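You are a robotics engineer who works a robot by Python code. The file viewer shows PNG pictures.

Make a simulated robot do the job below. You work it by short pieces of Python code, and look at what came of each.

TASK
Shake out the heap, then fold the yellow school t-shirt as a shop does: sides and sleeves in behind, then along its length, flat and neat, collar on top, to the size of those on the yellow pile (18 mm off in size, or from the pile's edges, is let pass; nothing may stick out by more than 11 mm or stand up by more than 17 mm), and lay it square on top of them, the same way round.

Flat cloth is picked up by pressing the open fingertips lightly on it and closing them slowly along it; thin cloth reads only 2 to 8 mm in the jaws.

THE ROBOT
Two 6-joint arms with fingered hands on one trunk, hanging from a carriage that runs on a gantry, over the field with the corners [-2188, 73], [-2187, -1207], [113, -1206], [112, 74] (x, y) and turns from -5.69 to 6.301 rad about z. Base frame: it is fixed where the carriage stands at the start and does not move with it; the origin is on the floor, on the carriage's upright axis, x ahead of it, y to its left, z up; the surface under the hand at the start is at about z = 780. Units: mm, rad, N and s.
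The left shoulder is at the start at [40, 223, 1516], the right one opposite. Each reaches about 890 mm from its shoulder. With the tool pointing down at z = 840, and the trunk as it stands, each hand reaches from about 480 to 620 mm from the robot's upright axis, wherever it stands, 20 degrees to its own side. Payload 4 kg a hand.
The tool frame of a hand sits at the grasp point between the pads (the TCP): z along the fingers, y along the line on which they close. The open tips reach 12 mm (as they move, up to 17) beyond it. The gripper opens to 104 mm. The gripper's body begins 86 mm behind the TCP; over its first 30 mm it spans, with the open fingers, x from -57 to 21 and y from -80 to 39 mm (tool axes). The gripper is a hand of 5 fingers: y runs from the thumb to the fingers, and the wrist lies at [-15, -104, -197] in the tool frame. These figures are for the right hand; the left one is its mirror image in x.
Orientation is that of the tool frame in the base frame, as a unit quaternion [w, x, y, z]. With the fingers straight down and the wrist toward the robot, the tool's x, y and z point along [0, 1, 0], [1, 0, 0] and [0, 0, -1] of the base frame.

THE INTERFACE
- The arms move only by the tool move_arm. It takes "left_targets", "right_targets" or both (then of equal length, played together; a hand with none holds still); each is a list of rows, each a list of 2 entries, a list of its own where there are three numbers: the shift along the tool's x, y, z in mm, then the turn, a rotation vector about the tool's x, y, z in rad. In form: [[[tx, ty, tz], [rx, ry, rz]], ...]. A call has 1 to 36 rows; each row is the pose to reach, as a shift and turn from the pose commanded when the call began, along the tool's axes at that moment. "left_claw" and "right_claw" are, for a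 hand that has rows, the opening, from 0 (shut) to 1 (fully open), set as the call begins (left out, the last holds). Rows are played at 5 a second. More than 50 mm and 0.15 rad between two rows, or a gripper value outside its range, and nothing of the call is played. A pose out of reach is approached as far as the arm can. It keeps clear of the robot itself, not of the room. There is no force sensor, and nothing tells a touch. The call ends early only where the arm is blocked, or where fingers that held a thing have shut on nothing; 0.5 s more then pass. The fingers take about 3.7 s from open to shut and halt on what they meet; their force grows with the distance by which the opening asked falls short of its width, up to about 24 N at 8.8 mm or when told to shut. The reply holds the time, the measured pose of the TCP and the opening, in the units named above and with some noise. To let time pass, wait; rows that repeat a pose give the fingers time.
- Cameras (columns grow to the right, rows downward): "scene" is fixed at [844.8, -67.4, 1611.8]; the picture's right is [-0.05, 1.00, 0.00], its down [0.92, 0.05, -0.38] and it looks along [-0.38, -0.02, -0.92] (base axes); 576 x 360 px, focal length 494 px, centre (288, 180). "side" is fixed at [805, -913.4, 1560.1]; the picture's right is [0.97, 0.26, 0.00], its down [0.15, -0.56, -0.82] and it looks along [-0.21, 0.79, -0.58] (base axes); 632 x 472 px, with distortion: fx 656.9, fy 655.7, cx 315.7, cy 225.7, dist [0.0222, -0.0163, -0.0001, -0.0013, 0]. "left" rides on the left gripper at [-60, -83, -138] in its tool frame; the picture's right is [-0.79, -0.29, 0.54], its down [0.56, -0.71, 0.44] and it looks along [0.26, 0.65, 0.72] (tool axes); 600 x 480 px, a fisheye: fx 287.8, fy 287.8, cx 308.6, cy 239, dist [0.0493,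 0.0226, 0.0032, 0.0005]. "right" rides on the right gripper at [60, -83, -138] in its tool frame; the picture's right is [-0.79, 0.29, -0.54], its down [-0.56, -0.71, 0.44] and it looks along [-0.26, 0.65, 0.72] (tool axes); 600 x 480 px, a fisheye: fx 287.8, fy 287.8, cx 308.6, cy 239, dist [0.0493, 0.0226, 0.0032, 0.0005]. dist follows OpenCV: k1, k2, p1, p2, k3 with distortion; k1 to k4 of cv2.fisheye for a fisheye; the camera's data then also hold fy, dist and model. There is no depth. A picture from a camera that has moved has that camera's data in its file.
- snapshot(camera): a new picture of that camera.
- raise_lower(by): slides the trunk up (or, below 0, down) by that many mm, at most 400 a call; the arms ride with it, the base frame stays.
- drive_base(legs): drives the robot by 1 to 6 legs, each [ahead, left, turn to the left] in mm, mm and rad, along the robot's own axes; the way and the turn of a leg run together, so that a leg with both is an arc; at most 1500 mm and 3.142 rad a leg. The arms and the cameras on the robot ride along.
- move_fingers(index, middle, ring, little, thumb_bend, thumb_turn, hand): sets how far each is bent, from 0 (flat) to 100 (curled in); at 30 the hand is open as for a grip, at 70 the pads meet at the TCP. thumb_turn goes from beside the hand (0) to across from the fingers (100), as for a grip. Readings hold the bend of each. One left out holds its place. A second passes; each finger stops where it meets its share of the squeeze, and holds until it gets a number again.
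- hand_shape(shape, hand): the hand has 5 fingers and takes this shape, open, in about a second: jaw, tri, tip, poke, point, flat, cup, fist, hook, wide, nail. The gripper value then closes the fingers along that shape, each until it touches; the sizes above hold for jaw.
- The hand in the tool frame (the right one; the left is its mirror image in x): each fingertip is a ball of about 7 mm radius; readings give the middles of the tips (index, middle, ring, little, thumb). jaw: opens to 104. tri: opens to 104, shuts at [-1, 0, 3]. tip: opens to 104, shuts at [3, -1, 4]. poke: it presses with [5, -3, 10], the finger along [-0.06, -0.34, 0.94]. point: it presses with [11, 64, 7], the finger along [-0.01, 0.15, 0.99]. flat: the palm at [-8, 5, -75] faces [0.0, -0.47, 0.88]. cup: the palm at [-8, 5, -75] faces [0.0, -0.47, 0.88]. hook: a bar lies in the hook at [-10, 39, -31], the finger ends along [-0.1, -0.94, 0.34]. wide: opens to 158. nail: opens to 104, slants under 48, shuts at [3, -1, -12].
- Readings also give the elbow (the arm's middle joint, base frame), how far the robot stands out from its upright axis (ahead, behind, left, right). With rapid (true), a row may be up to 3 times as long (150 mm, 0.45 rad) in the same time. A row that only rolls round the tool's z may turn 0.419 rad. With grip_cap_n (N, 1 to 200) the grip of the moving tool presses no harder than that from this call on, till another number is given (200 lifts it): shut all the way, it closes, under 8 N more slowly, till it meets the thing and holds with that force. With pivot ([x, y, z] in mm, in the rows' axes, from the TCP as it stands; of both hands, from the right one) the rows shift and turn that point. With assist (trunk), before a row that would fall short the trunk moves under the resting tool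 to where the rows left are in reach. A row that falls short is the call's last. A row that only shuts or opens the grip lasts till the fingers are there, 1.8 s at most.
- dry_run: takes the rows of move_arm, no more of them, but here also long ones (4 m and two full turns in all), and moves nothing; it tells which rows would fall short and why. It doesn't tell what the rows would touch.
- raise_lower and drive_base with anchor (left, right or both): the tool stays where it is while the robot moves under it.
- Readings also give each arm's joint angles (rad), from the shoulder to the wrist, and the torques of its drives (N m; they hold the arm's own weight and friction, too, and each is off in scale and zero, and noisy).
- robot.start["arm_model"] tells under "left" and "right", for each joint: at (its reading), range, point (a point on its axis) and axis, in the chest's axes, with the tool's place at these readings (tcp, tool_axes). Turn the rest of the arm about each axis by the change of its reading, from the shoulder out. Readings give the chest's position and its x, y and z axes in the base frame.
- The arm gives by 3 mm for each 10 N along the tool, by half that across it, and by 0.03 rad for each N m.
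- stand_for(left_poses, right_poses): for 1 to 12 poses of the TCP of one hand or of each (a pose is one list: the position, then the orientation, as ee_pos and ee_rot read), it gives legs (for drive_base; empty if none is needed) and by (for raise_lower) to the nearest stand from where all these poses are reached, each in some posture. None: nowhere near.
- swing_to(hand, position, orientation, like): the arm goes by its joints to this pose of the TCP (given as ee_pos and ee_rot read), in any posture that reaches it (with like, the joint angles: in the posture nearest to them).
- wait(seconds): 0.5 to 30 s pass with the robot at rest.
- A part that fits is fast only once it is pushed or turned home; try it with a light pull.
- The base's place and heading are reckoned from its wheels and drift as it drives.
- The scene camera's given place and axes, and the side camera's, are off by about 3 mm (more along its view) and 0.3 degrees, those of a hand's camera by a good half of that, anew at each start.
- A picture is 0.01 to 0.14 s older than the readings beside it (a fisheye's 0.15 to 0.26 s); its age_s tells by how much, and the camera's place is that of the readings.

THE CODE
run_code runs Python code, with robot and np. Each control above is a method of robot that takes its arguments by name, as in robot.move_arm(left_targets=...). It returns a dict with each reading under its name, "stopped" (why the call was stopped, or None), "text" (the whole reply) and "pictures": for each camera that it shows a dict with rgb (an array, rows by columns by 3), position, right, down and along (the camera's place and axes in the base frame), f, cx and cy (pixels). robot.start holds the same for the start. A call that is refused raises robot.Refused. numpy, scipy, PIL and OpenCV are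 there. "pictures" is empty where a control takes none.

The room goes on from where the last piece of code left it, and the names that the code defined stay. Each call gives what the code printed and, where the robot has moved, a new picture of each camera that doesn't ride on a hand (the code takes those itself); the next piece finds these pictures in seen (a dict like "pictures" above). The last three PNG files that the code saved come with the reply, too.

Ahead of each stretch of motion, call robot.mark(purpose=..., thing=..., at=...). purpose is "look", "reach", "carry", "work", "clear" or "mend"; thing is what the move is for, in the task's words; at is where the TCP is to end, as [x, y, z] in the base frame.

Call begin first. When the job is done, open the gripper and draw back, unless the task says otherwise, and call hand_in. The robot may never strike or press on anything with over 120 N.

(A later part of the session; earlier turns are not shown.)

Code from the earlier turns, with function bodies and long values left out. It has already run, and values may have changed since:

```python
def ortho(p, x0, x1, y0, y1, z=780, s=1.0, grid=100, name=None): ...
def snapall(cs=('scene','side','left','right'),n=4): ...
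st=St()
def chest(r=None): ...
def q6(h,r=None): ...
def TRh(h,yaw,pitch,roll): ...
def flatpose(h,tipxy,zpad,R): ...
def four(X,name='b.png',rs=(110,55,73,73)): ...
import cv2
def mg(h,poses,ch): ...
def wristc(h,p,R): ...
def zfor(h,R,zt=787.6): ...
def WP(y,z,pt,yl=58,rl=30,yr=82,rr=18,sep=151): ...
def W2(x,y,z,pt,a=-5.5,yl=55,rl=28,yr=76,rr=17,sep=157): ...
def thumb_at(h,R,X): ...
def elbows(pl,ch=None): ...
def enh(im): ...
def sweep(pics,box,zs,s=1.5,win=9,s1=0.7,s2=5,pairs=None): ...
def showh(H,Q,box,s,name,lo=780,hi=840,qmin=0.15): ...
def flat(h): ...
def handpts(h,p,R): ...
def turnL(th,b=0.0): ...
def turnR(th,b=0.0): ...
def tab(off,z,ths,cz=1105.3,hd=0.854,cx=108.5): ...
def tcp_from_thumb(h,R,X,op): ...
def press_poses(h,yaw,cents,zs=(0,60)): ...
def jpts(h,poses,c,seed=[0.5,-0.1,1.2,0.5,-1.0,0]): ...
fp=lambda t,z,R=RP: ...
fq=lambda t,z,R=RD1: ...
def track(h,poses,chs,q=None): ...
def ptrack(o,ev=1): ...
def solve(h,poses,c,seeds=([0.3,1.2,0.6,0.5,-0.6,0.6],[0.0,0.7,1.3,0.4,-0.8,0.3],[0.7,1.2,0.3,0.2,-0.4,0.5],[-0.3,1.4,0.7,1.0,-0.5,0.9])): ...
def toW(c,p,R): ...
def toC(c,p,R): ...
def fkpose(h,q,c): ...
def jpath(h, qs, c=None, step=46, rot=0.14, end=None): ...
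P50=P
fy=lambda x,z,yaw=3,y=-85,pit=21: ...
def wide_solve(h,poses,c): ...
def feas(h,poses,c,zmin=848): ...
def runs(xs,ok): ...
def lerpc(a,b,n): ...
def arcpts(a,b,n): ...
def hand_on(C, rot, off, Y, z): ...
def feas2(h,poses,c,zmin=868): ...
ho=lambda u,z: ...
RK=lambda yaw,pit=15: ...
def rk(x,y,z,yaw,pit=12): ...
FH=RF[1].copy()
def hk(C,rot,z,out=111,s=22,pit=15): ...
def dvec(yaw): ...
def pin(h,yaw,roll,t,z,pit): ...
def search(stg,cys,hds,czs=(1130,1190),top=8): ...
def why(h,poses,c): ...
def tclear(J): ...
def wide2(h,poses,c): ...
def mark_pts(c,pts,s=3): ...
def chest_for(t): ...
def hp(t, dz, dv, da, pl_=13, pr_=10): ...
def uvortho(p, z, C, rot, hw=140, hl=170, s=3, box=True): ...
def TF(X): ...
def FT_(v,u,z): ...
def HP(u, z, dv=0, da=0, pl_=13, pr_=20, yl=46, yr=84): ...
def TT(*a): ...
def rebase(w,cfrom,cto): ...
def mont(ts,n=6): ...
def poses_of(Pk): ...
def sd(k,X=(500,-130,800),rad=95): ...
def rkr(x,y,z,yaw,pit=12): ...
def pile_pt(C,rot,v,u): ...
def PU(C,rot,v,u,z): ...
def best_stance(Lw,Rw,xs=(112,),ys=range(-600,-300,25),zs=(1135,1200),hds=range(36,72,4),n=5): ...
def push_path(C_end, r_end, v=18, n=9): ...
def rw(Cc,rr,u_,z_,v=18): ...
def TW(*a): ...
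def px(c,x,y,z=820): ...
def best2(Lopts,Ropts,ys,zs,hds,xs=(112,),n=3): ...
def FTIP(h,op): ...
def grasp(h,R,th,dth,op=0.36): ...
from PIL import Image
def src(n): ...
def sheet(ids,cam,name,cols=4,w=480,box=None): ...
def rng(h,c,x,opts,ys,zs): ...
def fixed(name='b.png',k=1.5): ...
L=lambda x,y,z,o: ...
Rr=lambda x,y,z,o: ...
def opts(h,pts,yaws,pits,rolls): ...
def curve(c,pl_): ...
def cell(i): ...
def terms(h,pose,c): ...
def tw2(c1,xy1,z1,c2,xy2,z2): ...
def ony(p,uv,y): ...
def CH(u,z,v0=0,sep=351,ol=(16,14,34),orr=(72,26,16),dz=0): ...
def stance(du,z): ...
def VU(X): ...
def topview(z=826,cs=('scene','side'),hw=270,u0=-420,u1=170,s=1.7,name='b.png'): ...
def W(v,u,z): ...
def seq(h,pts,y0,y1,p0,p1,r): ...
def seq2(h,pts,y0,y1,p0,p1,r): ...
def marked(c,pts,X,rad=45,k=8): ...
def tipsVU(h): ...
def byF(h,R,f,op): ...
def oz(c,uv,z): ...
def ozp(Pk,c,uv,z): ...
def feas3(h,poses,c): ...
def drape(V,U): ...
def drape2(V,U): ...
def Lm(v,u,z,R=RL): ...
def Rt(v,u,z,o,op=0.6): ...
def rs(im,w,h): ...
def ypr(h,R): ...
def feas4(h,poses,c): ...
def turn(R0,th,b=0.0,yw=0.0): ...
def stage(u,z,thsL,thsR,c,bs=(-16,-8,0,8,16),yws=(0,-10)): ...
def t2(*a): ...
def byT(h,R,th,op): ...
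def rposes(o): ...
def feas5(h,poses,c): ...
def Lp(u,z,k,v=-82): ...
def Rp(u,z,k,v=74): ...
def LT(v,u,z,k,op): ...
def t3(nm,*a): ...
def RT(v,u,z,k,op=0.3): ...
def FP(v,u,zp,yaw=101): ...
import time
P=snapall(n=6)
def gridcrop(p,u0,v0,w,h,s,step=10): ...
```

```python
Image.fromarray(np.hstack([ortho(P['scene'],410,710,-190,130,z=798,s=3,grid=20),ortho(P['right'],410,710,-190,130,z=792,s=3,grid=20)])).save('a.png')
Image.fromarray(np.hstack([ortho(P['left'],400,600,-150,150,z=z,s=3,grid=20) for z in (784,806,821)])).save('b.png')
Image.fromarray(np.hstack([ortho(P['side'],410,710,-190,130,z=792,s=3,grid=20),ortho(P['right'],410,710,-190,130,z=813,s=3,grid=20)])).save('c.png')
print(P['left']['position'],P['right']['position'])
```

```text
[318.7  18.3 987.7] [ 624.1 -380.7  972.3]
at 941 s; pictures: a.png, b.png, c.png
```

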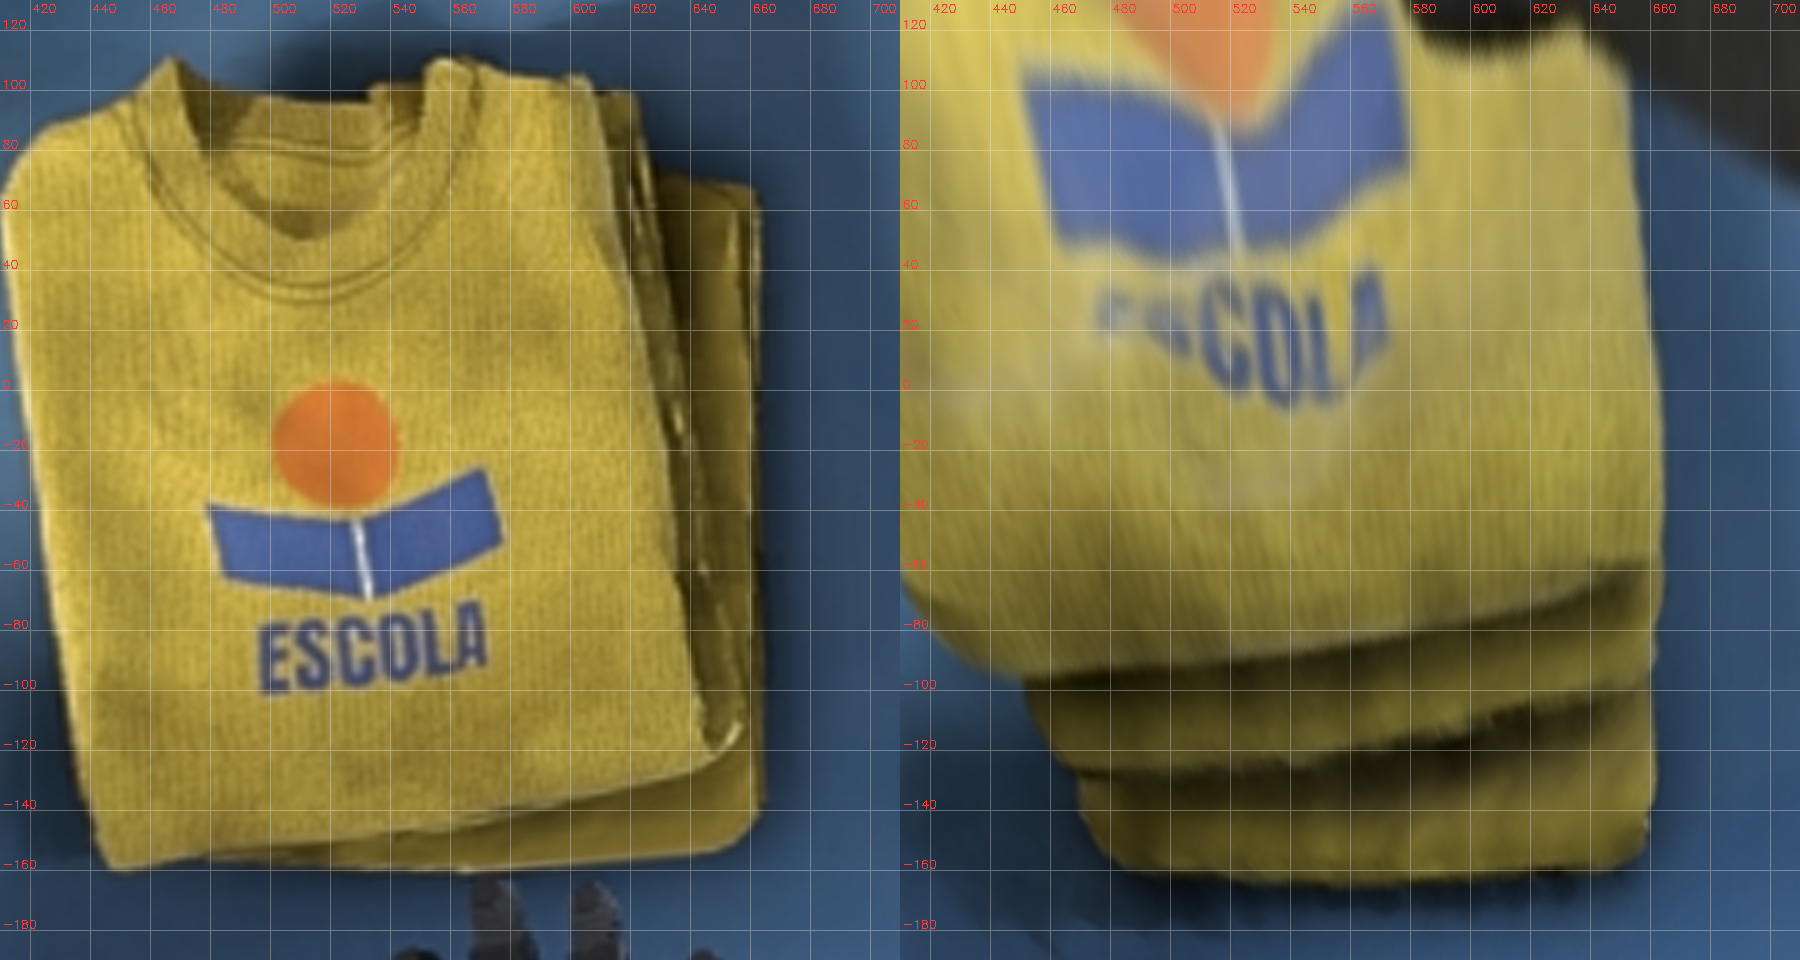

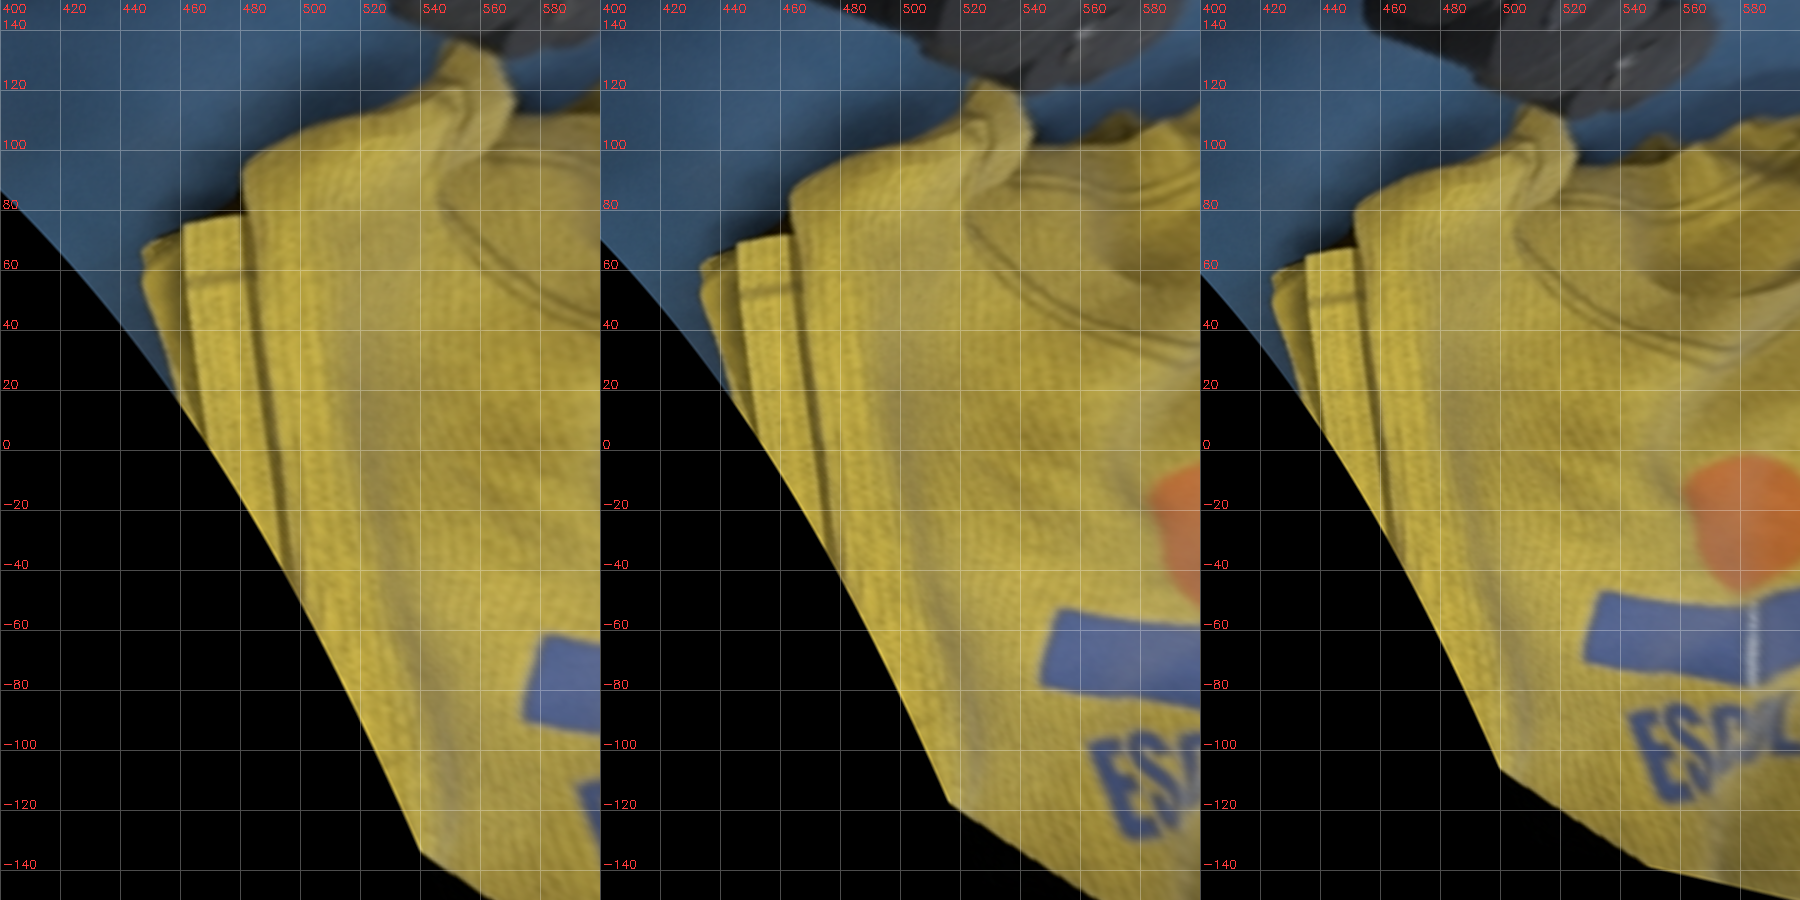

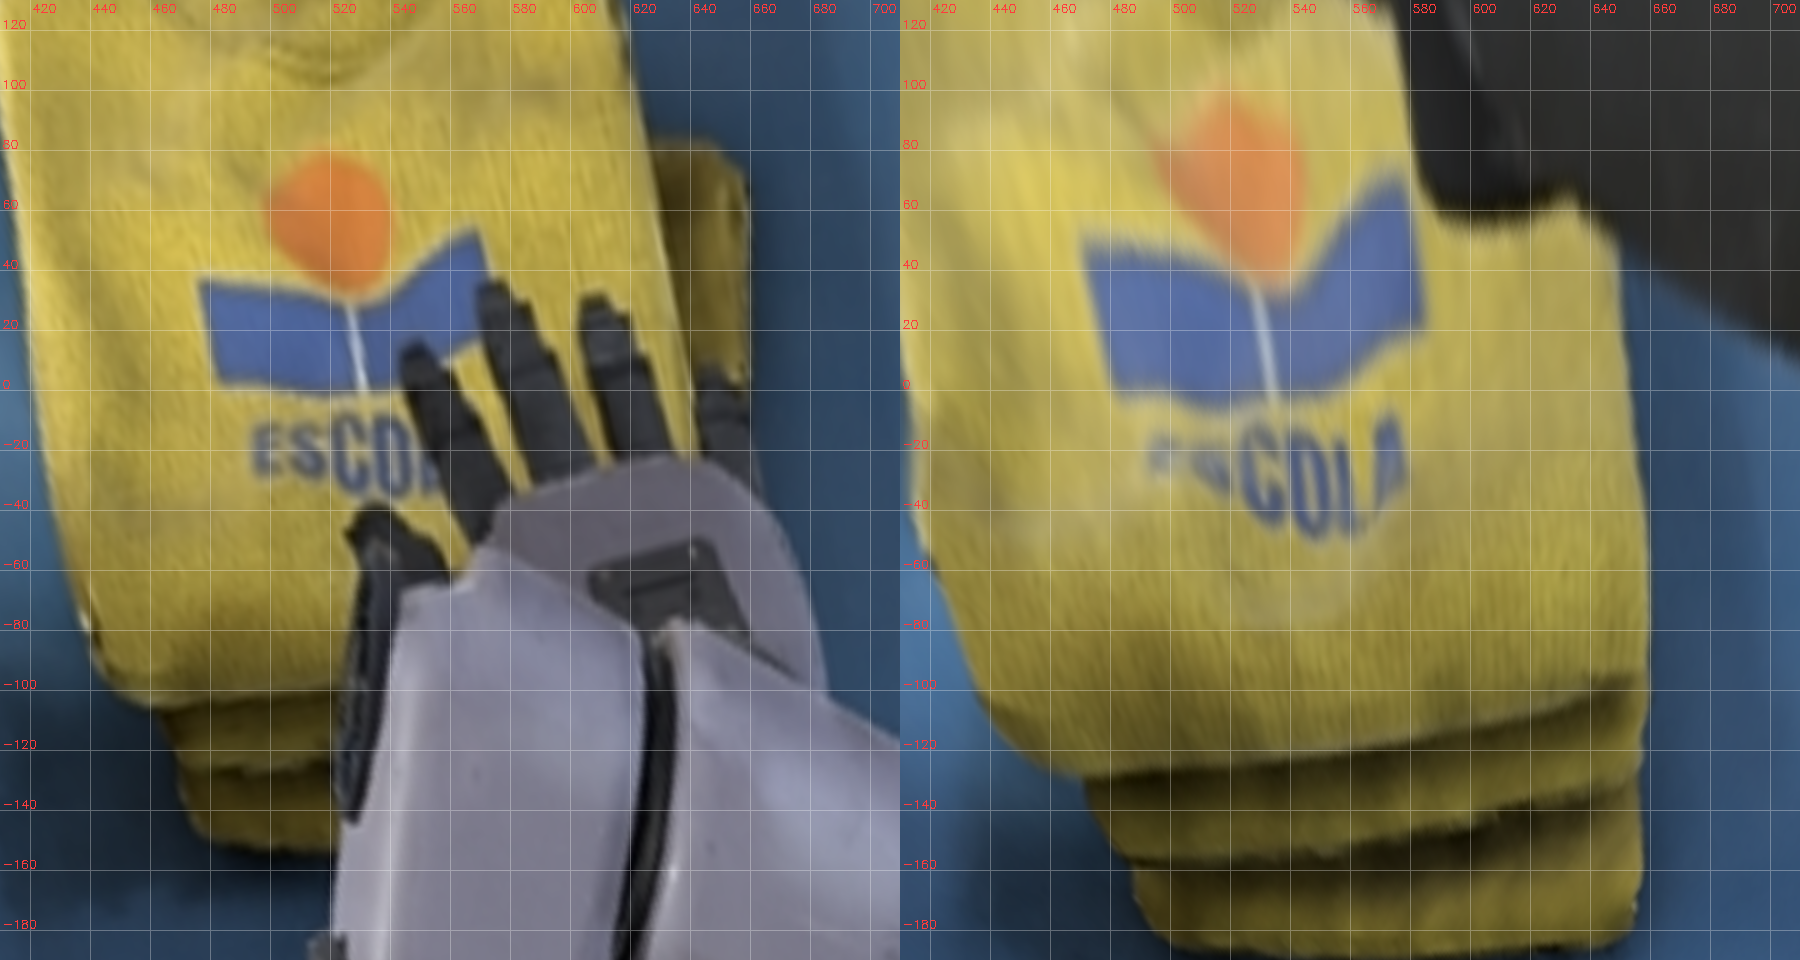

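```python
print(st.r['right_fingertips'], st.r['left_fingertips'])
c0=chest()
def hkr(x,y,z,yaw,pit=15):
    R=TRh('right',yaw-5,pit,4.5); return (np.array([x,y,z],float)-R@(FH*[-1,1,1]),R)
def hkl(x,y,z,yaw,pit=15):
    R=TRh('left',yaw+5,pit,4.5); return (np.array([x,y,z],float)-R@FH,R)
for yaw in (70,80,92):
    for pit in (15,25,35):
        print('R',yaw,pit,terms('right',hkr(565,135,812,yaw,pit),c0))
for yaw in (40,55):
    for pit in (15,25,35):
        print('L',yaw,pit,terms('left',hkl(565,135,812,yaw,pit),c0))
# path of the stack
def stackpath(C0,r0,C1,r1,n=200):
    # heading: turn from r0 to rm over the first 160 mm, then straight, and ease to r1 in the last 120 mm
    from scipy.optimize import brentq
    def run(rm):
        C=np.array(C0,float); out=[(C.copy(),r0)]; s=0; Lt=np.linalg.norm(np.subtract(C1,C0))
        while C[0]<C1[0]:
            s+=2; a=np.interp(s,[0,15,175,Lt-140,Lt-20],[r0,r0,rm,rm,r1]); C=C+2*np.array([np.cos(np.radians(a)),np.sin(np.radians(a))]); out.append((C.copy(),a))
        return out
    rm=brentq(lambda r:run(r)[-1][0][1]-C1[1],-25,15); return run(rm)
SP=stackpath((562,-36),1.2,(1310,-80),-5.0)
print([(c.round(),round(a,1)) for c,a in SP[::40]])
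def rkp(C,a,z=799,pit=15,d=110.5,u=0):
    t=pile_pt(C,a,-d,u); return rk(t[0],t[1],z,a,pit)
xs=np.array([rkp(c,a)[0][0] for c,a in SP[::12]])
import itertools
t0=time.time(); res=[]
poses=[rkp((532,-36),1.2)]+[rkp(c,a) for c,a in SP[::20]]+[rkp(*SP[-1])]
tx=np.array([532-110]+[c[0]-110 for c,a in SP[::20]]+[1200])
for cx in (0,56,112):
  for cy in (-460,-400,-340,-280,-220,-160,-100,-40,20):
    for hd in (15,5,-5,-15,-25,-35,-45,-55,-65,-75):
      if cx<112 and hd<-15: continue
      for cz in (1000,1080,1160,1230,1300):
        c=(cx,cy,cz,np.radians(hd)); m=feas5('left',poses,c); ok=m>0.04
        if ok.any():
            # longest run
            best=(0,0);i=0
            while i<len(ok):
                if ok[i]:
                    j=i
                    while j+1<len(ok) and ok[j+1]: j+=1
                    if tx[j]-tx[i]>=best[1]-best[0]: best=(tx[i],tx[j])
                    i=j
                i+=1
            res.append((round(best[0]),round(best[1]),cx,cy,cz,hd))
print(time.time()-t0)
res=np.array(res); RES=res
for lo in sorted(set(res[:,0])):
    r_=res[res[:,0]==lo]; hi=r_[:,1].max(); print(lo,hi,r_[r_[:,1]==hi][:6,2:].tolist())
```

```text
[[14.6, 95.9, -23.8], [-9.6, 106.3, -19.3], [-35.7, 95.9, -22.6], [-58.0, 71.3, -31.5], [41.1, 55.8, -46.9]] [[-8.0, 22.7, 3.7], [10.2, 23.5, 3.7], [26.5, -7.0, -54.9], [42.1, -10.1, -62.4], [0.3, -24.2, 3.1]]
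R 70 15 m -1.00 lim 0.02 body 0.01 q [ 0.9  -0.38  0.63 -0.33 -0.67  0.17] elb [ 377 -333  986] wr [537 -63 963]
R 70 25 m -1.00 lim 0.02 body -0.03 q [ 0.77 -0.38  0.75 -0.37 -0.49  0.14] elb [ 362 -352  953] wr [529 -87 926]
R 70 35 m -1.00 lim 0.02 body -0.05 q [ 0.7  -0.38  0.73 -0.46 -0.23  0.21] elb [ 352 -364  936] wr [ 515 -100  887]
R 80 15 m -1.00 lim 0.02 body 0.02 q [ 0.94 -0.38  0.65 -0.02 -0.73 -0.16] elb [ 381 -328  995] wr [542 -57 968]
R 80 25 m -1.00 lim 0.02 body -0.02 q [ 0.8  -0.38  0.8   0.06 -0.59 -0.29] elb [ 366 -347  960] wr [535 -80 932]
R 80 35 m -0.12 lim 0.02 body -0.04 q [ 0.72 -0.38  0.86  0.26 -0.42 -0.5 ] elb [ 357 -361  940] wr [525 -95 894]
R 92 15 m 0.08 lim 0.08 body 0.08 q [ 1.04 -0.32  0.53  0.31 -0.78 -0.52] elb [ 411 -324 1020] wr [576 -56 969]
R 92 25 m 0.10 lim 0.10 body 0.09 q [ 0.89 -0.3   0.74  0.45 -0.72 -0.66] elb [ 401 -345  977] wr [575 -81 933]
R 92 35 m 0.13 lim 0.13 body 0.10 q [ 0.81 -0.27  0.81  0.71 -0.61 -0.89] elb [ 400 -361  953] wr [574 -98 894]
L 40 15 m 0.04 lim 0.05 body 0.01 q [ 0.8  -0.35  0.87 -0.27 -0.79  0.13] elb [ 210 -223  957] wr [415  15 969]
L 40 25 m -0.11 lim 0.04 body -0.04 q [ 0.69 -0.36  0.95 -0.3  -0.59  0.1 ] elb [ 196 -244  931] wr [398  -2 933]
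L 40 35 m -0.17 lim 0.05 body -0.06 q [ 0.62 -0.35  0.95 -0.33 -0.33  0.12] elb [ 185 -256  914] wr [386 -14 894]
L 55 15 m -1.00 lim 0.02 body -0.01 q [ 0.83 -0.38  0.72 -0.7  -0.75  0.65] elb [ 219 -227  966] wr [441  -7 966]
L 55 25 m -1.00 lim 0.02 body -0.05 q [ 0.72 -0.38  0.76 -0.94 -0.55  0.82] elb [ 205 -245  939] wr [430 -29 930]
L 55 35 m -0.16 lim 0.04 body -0.05 q [ 0.65 -0.36  0.7  -1.45 -0.36  1.31] elb [ 191 -252  922] wr [430 -56 894]
[(array([562., -36.]), 1.2), (array([642., -36.]), np.float64(-0.9)), (array([722., -39.]), np.float64(-3.4)), (array([802., -44.]), np.float64(-3.9)), (array([882., -49.]), np.float64(-3.9)), (array([961., -55.]), np.float64(-3.9)), (array([1041.,  -60.]), np.float64(-3.9)), (array([1121.,  -66.]), np.float64(-3.9)), (array([1201.,  -71.]), np.float64(-4.2)), (array([1281.,  -77.]), np.float64(-4.9))]
13.342731714248657
422 891 [[56, -400, 1300, -15]]
452 971 [[112, -340, 1300, -15], [112, -280, 1300, -25]]
492 1051 [[112, -160, 1300, -45]]
532 1091 [[112, -160, 1230, -45]]
572 1131 [[112, -40, 1230, -65]]
612 1131 [[112, -40, 1160, -55]]
652 1091 [[112, -160, 1160, -35], [112, -100, 1160, -45], [112, 20, 1230, -55]]
692 1051 [[112, -280, 1300, -45], [112, 20, 1230, -45]]
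732 1051 [[112, -280, 1160, -25], [112, -280, 1230, -35]]
772 1091 [[112, -220, 1160, -35]]
811 1091 [[112, -220, 1230, -45]]
851 1091 [[112, 20, 1160, -55]]
891 1131 [[112, -160, 1160, -45]]
931 1091 [[112, -340, 1160, -35], [112, -280, 1230, -45], [112, -160, 1230, -55], [112, -40, 1160, -45]]
971 1131 [[112, -220, 1160, -45], [112, -160, 1080, -45], [112, -100, 1160, -55], [112, -40, 1080, -55]]
1011 1131 [[112, -220, 1080, -45], [112, -100, 1230, -65]]
1051 1171 [[112, -100, 1080, -55], [112, 20, 1080, -65]]
1091 1171 [[112, -160, 1080, -55]]
1131 1171 [[112, -220, 1080, -55], [112, -160, 1000, -55], [112, -40, 1080, -65], [112, -40, 1160, -75]]
1171 1171 [[112, -220, 1000, -55], [112, -100, 1000, -55], [112, -100, 1080, -65], [112, -100, 1160, -75], [112, -40, 1000, -55], [112, -40, 1000, -65]]
at 941 s; pictures: none, as the robot has not moved
```

```python
def yat(x):
    cs=np.array([c for c,a in SP]); an=np.array([a for c,a in SP]); return np.interp(x+110,cs[:,0],cs[:,1])-110*np.sin(np.radians(np.interp(x+110,cs[:,0],an))),np.interp(x+110,cs[:,0],an)
def rx(x,pit,z=798,dy=0,da=0):
    y,a=yat(x); return rk(x,y+dy,z,a+da,pit)
t0=time.time()
pits=(15,22,30,38)
# far stance
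X2=[860,900,940,980,1020,1060,1100,1140,1180,1210]
out=[]
ps=[rx(x,p) for x in X2 for p in pits]
for cy in (-200,-160,-120,-80,-40,0):
  for hd in (-45,-50,-55,-60,-65,-70):
    for cz in (1000,1040,1080,1120,1160,1200):
        m=feas5('left',ps,(112,cy,cz,np.radians(hd))).reshape(len(X2),-1); b=m.max(1)
        if b[-1]>0.04:
            i=len(X2)-1
            while i>0 and b[i-1]>0.04: i-=1
            out.append((X2[i],-b[i:].min(),cy,cz,hd,[pits[k] for k in m.argmax(1)[i:]]))
out.sort(key=lambda a:a[:2])
for o in out[:12]: print(o)
print(time.time()-t0)
X1=[410,450,500,600,700,800,860,900,940,980,1020]
ps=[rx(x,p) for x in X1 for p in pits]; out=[]
for cx in (30,70,112):
 for cy in (-440,-400,-360,-320,-280,-240):
  for hd in (0,-8,-16,-24,-32):
    for cz in (1200,1250,1300,1350):
        m=feas5('left',ps,(cx,cy,cz,np.radians(hd))).reshape(len(X1),-1); b=m.max(1)
        if b[0]>0.04:
            i=0
            while i<len(X1)-1 and b[i+1]>0.04: i+=1
            out.append((-X1[i],-b[:i+1].min(),cx,cy,cz,hd,[pits[k] for k in m.argmax(1)[:i+1]]))
out.sort(key=lambda a:a[:2])
for o in out[:12]: print(o)
print(time.time()-t0)
```

```text
(1100, np.float64(-0.06625729403007108), 0, 1000, -65, [38, 15, 15, 30])
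(1140, np.float64(-0.17680563850540154), -40, 1000, -65, [38, 15, 30])
(1140, np.float64(-0.16476621333102526), -80, 1000, -60, [15, 15, 30])
(1140, np.float64(-0.13587580050117953), -120, 1000, -60, [38, 15, 30])
(1140, np.float64(-0.09757776299625415), -80, 1040, -65, [38, 15, 30])
(1140, np.float64(-0.04976367131895043), 0, 1040, -70, [38, 15, 30])
(1180, np.float64(-0.24302403524494798), 0, 1000, -70, [22, 30])
(1180, np.float64(-0.20128063659866258), -80, 1000, -65, [30, 30])
(1180, np.float64(-0.1936057966970109), -160, 1000, -60, [30, 30])
(1180, np.float64(-0.12649787366135468), -40, 1000, -70, [38, 30])
(1180, np.float64(-0.11982965349004288), -40, 1040, -70, [30, 30])
(1180, np.float64(-0.10485280999763602), -200, 1000, -60, [30, 30])
4.197052240371704
(-940, np.float64(-0.07361006360451006), 112, -280, 1350, -24, [15, 15, 22, 15, 15, 15, 15, 15, 15])
(-940, np.float64(-0.06626039295743658), 30, -280, 1300, -32, [22, 30, 30, 15, 15, 15, 15, 15, 15])
(-940, np.float64(-0.05728226730552044), 30, -320, 1300, -32, [30, 30, 30, 30, 15, 15, 15, 15, 15])
(-940, np.float64(-0.045926741477552824), 112, -240, 1350, -32, [15, 15, 15, 15, 15, 15, 15, 15, 15])
(-900, np.float64(-0.10265539441838134), 70, -240, 1350, -32, [15, 15, 22, 15, 15, 15, 15, 15])
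(-900, np.float64(-0.0712766275850043), 30, -360, 1300, -24, [30, 30, 30, 15, 15, 15, 15, 15])
(-900, np.float64(-0.07048400450457715), 70, -280, 1350, -32, [15, 22, 22, 15, 15, 15, 15, 15])
(-900, np.float64(-0.06555028275392843), 70, -320, 1350, -24, [15, 15, 22, 15, 15, 15, 15, 15])
(-900, np.float64(-0.05701090705367662), 30, -400, 1300, -24, [30, 30, 30, 30, 15, 15, 15, 15])
(-900, np.float64(-0.05016802398889103), 70, -360, 1350, -24, [15, 15, 22, 22, 15, 15, 15, 15])
(-900, np.float64(-0.04731646438781911), 112, -400, 1300, -8, [22, 22, 15, 15, 15, 15, 15, 15])
(-860, np.float64(-0.08239050459367814), 30, -400, 1300, -16, [15, 22, 30, 15, 15, 15, 15])
11.337010145187378
at 941 s; pictures: none, as the robot has not moved
```

```python
for c in [(112,-74,1088,-61),(112,-74,1040,-63),(112,-100,1050,-62)]:
    c=(*c[:3],np.radians(c[3])); print(np.round(c,2))
    for x in (900,1000,1100,1160,1200,1215):
        for p in (15,26,36):
            print('  ',x,p,terms('left',rx(x,p),c))
```

```text
[ 112.    -74.   1088.     -1.06]
   900 15 m -1.00 lim 0.34 body 1.36 q [-0.51  1.17  2.18  0.26 -1.39  1.71] elb [583 188 955] wr [ 638 -123  913]
   900 26 m -1.00 lim 0.29 body 1.60 q [-0.86  1.41  2.07 -0.21 -1.25  2.27] elb [ 613  183 1029] wr [626 -90 871]
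   900 36 m -1.00 lim 0.26 body 1.50 q [-0.9   1.31  1.96 -0.5  -1.3   2.35] elb [ 592  205 1009] wr [625 -56 837]
   1000 15 m -1.00 lim 0.71 body 1.52 q [-0.44  1.33  1.8   0.44 -0.99  1.61] elb [ 616  167 1002] wr [ 763 -104  921]
   1000 26 m -1.00 lim 0.42 body 1.66 q [-0.73  1.47  1.72 -0.06 -0.9   2.2 ] elb [ 626  165 1043] wr [747 -80 884]
   1000 36 m -1.00 lim 0.58 body 1.41 q [-0.58  1.22  1.61 -0.4  -0.95  2.13] elb [590 190 973] wr [742 -57 852]
   1100 15 m 0.23 lim 1.15 body 1.36 q [-0.    1.17  1.27  0.43 -0.83  1.13] elb [618 127 954] wr [890 -40 949]
   1100 26 m 0.28 lim 1.04 body 1.31 q [-0.11  1.12  1.26  0.05 -0.68  1.45] elb [604 137 936] wr [865 -40 906]
   1100 36 m 0.33 lim 1.05 body 1.23 q [-0.1   1.04  1.15 -0.38 -0.58  1.75] elb [591 132 910] wr [850 -40 864]
   1160 15 m 0.45 lim 0.73 body 1.24 q [ 0.59  0.95  0.76  0.36 -0.76  0.59] elb [637  16 938] wr [950 -42 949]
   1160 26 m 0.29 lim 0.80 body 1.16 q [ 0.38  0.94  0.84  0.11 -0.54  0.94] elb [620  44 911] wr [926 -42 906]
   1160 36 m 0.06 lim 0.67 body 1.11 q [ 0.33  0.91  0.7  -0.48 -0.31  1.5 ] elb [610  45 897] wr [910 -41 864]
   1200 15 m -1.00 lim 0.41 body 1.26 q [ 0.89  0.87  0.44  0.32 -0.66  0.33] elb [649 -41 972] wr [966 -60 946]
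   1200 26 m -1.00 lim 0.40 body 1.21 q [ 0.76  0.86  0.43  0.13 -0.38  0.6 ] elb [640 -30 946] wr [954 -50 905]
   1200 36 m -1.00 lim 0.02 body 1.34 q [ 0.74  1.    0.22 -2.5   0.04  2.98] elb [651  10 970] wr [941 -49 869]
   1215 15 m -1.00 lim 0.29 body 1.25 q [ 1.    0.85  0.32  0.31 -0.61  0.24] elb [653 -58 990] wr [968 -69 948]
   1215 26 m -1.00 lim 0.06 body 1.22 q [ 1.04  0.82  0.09  0.13 -0.23  0.37] elb [652 -69 996] wr [956 -59 905]
   1215 36 m -1.00 lim 0.07 body 1.19 q [ 0.89  0.8   0.11 -0.21 -0.    0.81] elb [641 -60 960] wr [942 -57 863]
[ 112.   -74.  1040.    -1.1]
   900 15 m -1.00 lim 0.20 body 1.31 q [-0.41  1.12  2.29  0.34 -1.81  1.7 ] elb [590 160 890] wr [ 614 -157  900]
   900 26 m -1.00 lim 0.33 body 1.30 q [-0.58  1.11  2.19 -0.16 -1.51  1.8 ] elb [577 184 896] wr [ 604 -128  857]
   900 36 m -1.00 lim 0.23 body 1.60 q [-0.92  1.41  2.1  -0.42 -1.47  2.34] elb [620 168 983] wr [597 -98 818]
   1000 15 m -1.00 lim 0.55 body 1.71 q [-0.45  1.52  1.96  0.69 -1.1   1.68] elb [ 644  130 1012] wr [ 736 -163  921]
   1000 26 m -1.00 lim 0.64 body 1.43 q [-0.42  1.24  1.87  0.12 -1.11  1.71] elb [611 155 926] wr [ 723 -136  871]
   1000 36 m -1.00 lim 0.43 body 1.62 q [-0.72  1.43  1.77 -0.28 -1.07  2.28] elb [628 154 984] wr [ 718 -106  831]
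   1100 15 m -1.00 lim 0.78 body 1.71 q [-0.37  1.52  1.39  0.67 -0.72  1.43] elb [ 645  129 1012] wr [887 -70 945]
   1100 26 m -1.00 lim 0.72 body 1.60 q [-0.43  1.41  1.37  0.19 -0.68  1.77] elb [634 142 978] wr [862 -63 895]
   1100 36 m -1.00 lim 0.60 body 1.60 q [-0.55  1.41  1.3  -0.24 -0.68  2.19] elb [630 149 977] wr [849 -46 860]
   1160 15 m 0.31 lim 0.88 body 1.33 q [ 0.46  1.09  0.91  0.48 -0.86  0.67] elb [645  42 910] wr [950 -42 949]
   1160 26 m 0.30 lim 0.97 body 1.29 q [ 0.2   1.1   1.01  0.24 -0.63  1.04] elb [630  77 895] wr [925 -42 906]
   1160 36 m 0.14 lim 0.89 body 1.25 q [ 0.13  1.06  0.93 -0.21 -0.45  1.46] elb [620  81 876] wr [910 -41 864]
   1200 15 m -1.00 lim 0.28 body 1.34 q [ 1.07  0.94  0.32  0.28 -0.68  0.24] elb [663 -55 968] wr [981 -53 949]
   1200 26 m 0.25 lim 0.52 body 1.29 q [ 0.71  0.96  0.56  0.22 -0.5   0.59] elb [649 -15 910] wr [966 -44 906]
   1200 36 m -0.01 lim 0.46 body 1.22 q [ 0.58  0.94  0.5  -0.25 -0.24  1.12] elb [638  -5 887] wr [950 -43 864]
   1215 15 m -1.00 lim 0.08 body 1.30 q [ 1.25  0.9   0.12  0.23 -0.59  0.12] elb [ 666  -74 1001] wr [979 -66 946]
   1215 26 m -1.00 lim 0.27 body 1.32 q [ 0.95  0.92  0.3   0.21 -0.4   0.39] elb [658 -51 944] wr [973 -50 906]
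   1215 36 m -1.00 lim 0.19 body 1.27 q [ 0.81  0.91  0.22 -0.4  -0.09  1.09] elb [649 -40 915] wr [959 -45 863]
[ 112.   -100.   1050.     -1.08]
   900 15 m -1.00 lim 0.23 body 1.29 q [-0.45  1.1   2.28  0.3  -1.75  1.68] elb [579 149 895] wr [ 612 -167  895]
   900 26 m -1.00 lim 0.35 body 1.31 q [-0.66  1.12  2.16 -0.23 -1.42  1.89] elb [570 174 914] wr [ 601 -132  849]
   900 36 m -1.00 lim 0.20 body 1.58 q [-0.96  1.39  2.07 -0.48 -1.43  2.37] elb [612 156 991] wr [ 596 -104  815]
   1000 15 m -1.00 lim 0.55 body 1.71 q [-0.5   1.52  1.97  0.69 -1.03  1.66] elb [ 640  114 1021] wr [ 734 -173  916]
   1000 26 m -1.00 lim 0.62 body 1.47 q [-0.53  1.28  1.84  0.05 -1.01  1.85] elb [608 145 950] wr [ 722 -136  859]
   1000 36 m -1.00 lim 0.37 body 1.63 q [-0.78  1.44  1.74 -0.35 -1.03  2.37] elb [624 139 996] wr [ 716 -109  826]
   1100 15 m -1.00 lim 0.60 body 1.79 q [-0.55  1.6   1.38  0.69 -0.59  1.57] elb [ 646  103 1043] wr [887 -79 935]
   1100 26 m -1.00 lim 0.77 body 1.54 q [-0.38  1.35  1.36  0.19 -0.65  1.67] elb [624 127 969] wr [862 -70 895]
   1100 36 m -1.00 lim 0.67 body 1.52 q [-0.48  1.33  1.25 -0.29 -0.63  2.14] elb [618 136 964] wr [850 -48 858]
   1160 15 m 0.30 lim 0.87 body 1.33 q [ 0.42  1.1   0.91  0.52 -0.81  0.66] elb [641  34 920] wr [950 -42 949]
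   1160 26 m 0.29 lim 0.96 body 1.30 q [ 0.16  1.11  0.99  0.26 -0.58  1.05] elb [626  66 905] wr [925 -42 906]
   1160 36 m 0.14 lim 0.86 body 1.25 q [ 0.11  1.06  0.89 -0.24 -0.39  1.51] elb [615  68 886] wr [910 -41 864]
   1200 15 m -1.00 lim 0.31 body 1.35 q [ 1.01  0.95  0.35  0.35 -0.67  0.21] elb [662 -64 970] wr [980 -55 948]
   1200 26 m 0.21 lim 0.49 body 1.30 q [ 0.7   0.97  0.53  0.28 -0.46  0.53] elb [648 -29 921] wr [966 -44 906]
   1200 36 m -0.09 lim 0.40 body 1.23 q [ 0.59  0.94  0.43 -0.27 -0.16  1.13] elb [638 -23 898] wr [950 -43 864]
   1215 15 m -1.00 lim 0.13 body 1.32 q [ 1.18  0.92  0.17  0.31 -0.61  0.09] elb [665 -84 997] wr [979 -68 945]
   1215 26 m -1.00 lim 0.37 body 1.31 q [ 0.83  0.93  0.41  0.29 -0.42  0.4 ] elb [653 -52 935] wr [970 -54 904]
   1215 36 m -1.00 lim 0.05 body 1.31 q [ 0.9   0.91  0.08 -0.42  0.01  1.04] elb [654 -64 942] wr [959 -43 869]
at 941 s; pictures: none, as the robot has not moved
```

```python
t0=time.time()
XS=[405,450,500,560,620,700,780,860,940,1020,1080,1130,1170,1210]
ZS=[1000,1040,1100,1160,1230,1300,1380,1460]
pits=(15,28)
for cy,hd in [(-40,-65),(-80,-62),(-120,-60),(-160,-60),(0,-70)]:
    print('cy',cy,'hd',hd,XS)
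    for cz in ZS:
        ps=[rx(x,p) for x in XS for p in pits]
        m=feas5('left',ps,(112,cy,cz,np.radians(hd))).reshape(len(XS),-1)
        print('   ',cz,' '.join(('%5.2f%s'%(a.max(),'ab'[a.argmax()]) if a.max()>-0.5 else '   .  ') for a in m))
print(time.time()-t0)
```

```text
cy -40 hd -65 [405, 450, 500, 560, 620, 700, 780, 860, 940, 1020, 1080, 1130, 1170, 1210]
    1000    .      .      .      .      .      .      .      .      .      .      .   -0.20a  0.33a  0.22b
    1040    .      .      .      .      .      .      .      .      .      .      .    0.17b  0.37a -0.09b
    1100    .      .      .      .      .    0.05b    .      .      .      .    0.16b  0.34b  0.32a    .  
    1160    .      .      .   -0.34b  0.20b  0.25b  0.17b    .      .    0.28b  0.37b  0.42a    .      .  
    1230    .      .      .    0.03b  0.26b  0.34b  0.40b  0.48b  0.52b  0.42a  0.36a  0.15a    .      .  
    1300    .      .   -0.31b  0.24b  0.34b  0.43b  0.52b  0.61b  0.50a  0.32a  0.10a    .      .      .  
    1380    .   -0.36b -0.03b  0.34a  0.41a  0.56b  0.55b  0.44a  0.27a -0.08a    .      .      .      .  
    1460 -0.31b -0.11b  0.13a  0.38a  0.49a  0.44a  0.35a  0.20a    .      .      .      .      .      .  
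cy -80 hd -62 [405, 450, 500, 560, 620, 700, 780, 860, 940, 1020, 1080, 1130, 1170, 1210]
    1000    .      .      .      .      .      .      .      .      .      .      .   -0.24a  0.35a  0.22b
    1040    .      .      .      .      .      .      .      .      .      .      .    0.18a  0.38a -0.06b
    1100    .      .      .      .      .      .      .      .      .      .    0.16b  0.32a  0.31a    .  
    1160    .      .      .    0.01b  0.10b  0.13b    .      .      .    0.26b  0.32b  0.40a    .      .  
    1230    .      .   -0.43b  0.13b  0.18b  0.26b  0.33b  0.42b  0.49b  0.41a  0.33a  0.14a    .      .  
    1300    .      .   -0.12b  0.23b  0.28b  0.37b  0.47b  0.56b  0.45a  0.27a  0.07a    .      .      .  
    1380 -0.45b -0.21b  0.07b  0.31a  0.36b  0.52b  0.51b  0.39b  0.21b -0.17a    .      .      .      .  
    1460 -0.19b -0.03a  0.26a  0.43a  0.44a  0.39a  0.30a  0.15a    .      .      .      .      .      .  
cy -120 hd -60 [405, 450, 500, 560, 620, 700, 780, 860, 940, 1020, 1080, 1130, 1170, 1210]
    1000    .      .      .      .      .      .      .      .      .      .      .   -0.16a  0.33a  0.22b
    1040    .      .      .      .      .      .      .      .      .      .      .    0.14a  0.36a    .  
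    1100    .      .      .      .      .      .      .      .      .      .    0.07b  0.29a  0.30a    .  
    1160    .      .      .      .      .      .      .      .      .    0.18b  0.27a  0.37a    .      .  
    1230    .      .      .    0.05b  0.09b  0.16b  0.23b  0.33b  0.43b  0.37a  0.29a  0.13a    .      .  
    1300    .   -0.29b  0.11b  0.16b  0.21b  0.30b  0.41b  0.52b  0.38a  0.22a  0.04a    .      .      .  
    1380 -0.28b -0.08b  0.20a  0.25a  0.34b  0.46b  0.47b  0.35b  0.18b    .      .      .      .      .  
    1460 -0.09a  0.12a  0.25a  0.39a  0.41a  0.34a  0.25a  0.09a    .      .      .      .      .      .  
cy -160 hd -60 [405, 450, 500, 560, 620, 700, 780, 860, 940, 1020, 1080, 1130, 1170, 1210]
    1000    .      .      .      .      .      .      .      .      .      .      .      .    0.14b  0.24b
    1040    .      .      .      .      .      .      .      .      .      .      .      .    0.27a    .  
    1100    .      .      .      .      .      .      .      .      .      .      .    0.17a  0.32a    .  
    1160    .      .      .      .      .      .      .      .      .      .    0.18b  0.30a -0.16b    .  
    1230    .      .      .      .      .    0.02b  0.05b  0.12b  0.31b  0.26a  0.21a  0.11a    .      .  
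    1300    .      .    0.04b  0.08b  0.12b  0.20b  0.30b  0.43b  0.31b  0.14a  0.00a    .      .      .  
    1380 -0.15a  0.09a  0.13a  0.20b  0.30b  0.39b  0.43b  0.34b  0.12b    .      .      .      .      .  
    1460 -0.03a  0.10a  0.23a  0.35a  0.39a  0.32a  0.21a  0.06a    .      .      .      .      .      .  
cy 0 hd -70 [405, 450, 500, 560, 620, 700, 780, 860, 940, 1020, 1080, 1130, 1170, 1210]
    1000    .      .      .      .      .      .      .      .      .      .      .      .   -0.29b  0.26b
    1040    .      .      .      .      .      .      .      .      .      .      .      .    0.29a  0.03b
    1100    .      .      .      .      .    0.06b    .      .      .      .      .    0.28b  0.36a    .  
    1160    .      .      .      .    0.21b  0.26b  0.20b    .      .    0.18b  0.35b  0.38a    .      .  
    1230    .      .      .   -0.12b  0.31b  0.37b  0.41b  0.46b  0.49b  0.46b  0.38a  0.18a    .      .  
    1300    .      .   -0.44b  0.12b  0.38b  0.45b  0.53b  0.63b  0.55a  0.36a  0.12a    .      .      .  
    1380    .   -0.46b -0.14b  0.29b  0.45a  0.58b  0.62b  0.50a  0.32a -0.02a    .      .      .      .  
    1460 -0.40b -0.20b  0.06b  0.35a  0.49a  0.51a  0.42a  0.26a -0.03a    .      .      .      .      .  
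0.7961432933807373
at 941 s; pictures: none, as the robot has not moved
```

```python
for k in range(48,56):
    if 'P%d'%k in globals():
        p=globals()['P%d'%k]; print(k,list(p.keys()),np.round(p['left']['position']) if 'left' in p else None)
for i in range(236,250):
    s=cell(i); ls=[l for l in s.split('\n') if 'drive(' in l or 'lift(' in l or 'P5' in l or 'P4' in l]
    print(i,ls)
ims=[globals()['P%d'%k]['side']['rgb'] for k in (50,51,52,53,54,55) if 'P%d'%k in globals() and 'side' in globals()['P%d'%k]]
while len(ims)<6: ims.append(ims[-1]*0)
Image.fromarray(np.vstack([np.hstack(ims[:3]),np.hstack(ims[3:6])])).save('a.png')
Image.fromarray(P50['left']['rgb']).resize((1500,1200),Image.LANCZOS).save('b.png')
for cz in (1460,1520,1580):
  for cy,hd in ((-120,-60),(-160,-55)):
    for x in (405,425):
        print(cz,cy,hd,x,terms('left',rx(x,15),(112,cy,cz,np.radians(hd))))
```

```text
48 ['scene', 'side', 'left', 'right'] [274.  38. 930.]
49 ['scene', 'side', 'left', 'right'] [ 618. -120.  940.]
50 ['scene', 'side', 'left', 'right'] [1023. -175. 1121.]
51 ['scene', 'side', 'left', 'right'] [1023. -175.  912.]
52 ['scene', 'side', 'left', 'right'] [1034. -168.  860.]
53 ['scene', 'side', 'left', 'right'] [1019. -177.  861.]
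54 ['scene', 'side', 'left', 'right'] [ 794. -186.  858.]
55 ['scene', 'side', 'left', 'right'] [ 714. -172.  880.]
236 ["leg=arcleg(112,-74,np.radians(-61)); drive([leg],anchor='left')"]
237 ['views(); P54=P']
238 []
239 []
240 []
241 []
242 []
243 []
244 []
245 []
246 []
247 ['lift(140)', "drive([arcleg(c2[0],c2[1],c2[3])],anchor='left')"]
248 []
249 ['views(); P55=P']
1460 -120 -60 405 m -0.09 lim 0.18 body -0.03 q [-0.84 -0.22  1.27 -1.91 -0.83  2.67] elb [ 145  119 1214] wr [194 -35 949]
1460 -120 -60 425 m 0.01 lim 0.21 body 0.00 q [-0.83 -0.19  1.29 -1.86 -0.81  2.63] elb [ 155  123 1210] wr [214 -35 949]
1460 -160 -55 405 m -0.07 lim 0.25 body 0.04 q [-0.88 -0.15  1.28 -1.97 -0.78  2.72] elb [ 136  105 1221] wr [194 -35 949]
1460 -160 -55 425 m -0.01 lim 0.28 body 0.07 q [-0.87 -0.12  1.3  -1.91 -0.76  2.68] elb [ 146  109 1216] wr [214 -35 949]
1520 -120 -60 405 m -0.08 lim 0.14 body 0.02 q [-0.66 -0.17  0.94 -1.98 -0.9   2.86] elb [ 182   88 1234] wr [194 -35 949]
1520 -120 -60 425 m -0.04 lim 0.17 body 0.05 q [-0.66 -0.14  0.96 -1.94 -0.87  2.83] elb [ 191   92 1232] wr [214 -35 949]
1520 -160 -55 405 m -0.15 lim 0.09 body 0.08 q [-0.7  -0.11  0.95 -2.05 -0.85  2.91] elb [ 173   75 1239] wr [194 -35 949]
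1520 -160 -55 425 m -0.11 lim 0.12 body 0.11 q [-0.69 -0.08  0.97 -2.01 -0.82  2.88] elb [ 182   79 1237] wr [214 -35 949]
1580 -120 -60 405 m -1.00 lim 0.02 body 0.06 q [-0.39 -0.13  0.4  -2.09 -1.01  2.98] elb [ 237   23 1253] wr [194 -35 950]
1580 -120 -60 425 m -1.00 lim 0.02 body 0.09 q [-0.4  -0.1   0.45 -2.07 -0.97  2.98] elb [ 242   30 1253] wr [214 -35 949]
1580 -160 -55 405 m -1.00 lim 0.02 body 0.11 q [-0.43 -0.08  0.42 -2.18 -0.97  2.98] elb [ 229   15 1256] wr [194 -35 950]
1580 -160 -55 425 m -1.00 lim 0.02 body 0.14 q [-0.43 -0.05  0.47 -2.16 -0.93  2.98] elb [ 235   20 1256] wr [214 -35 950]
at 941 s; pictures: a.png, b.png
```

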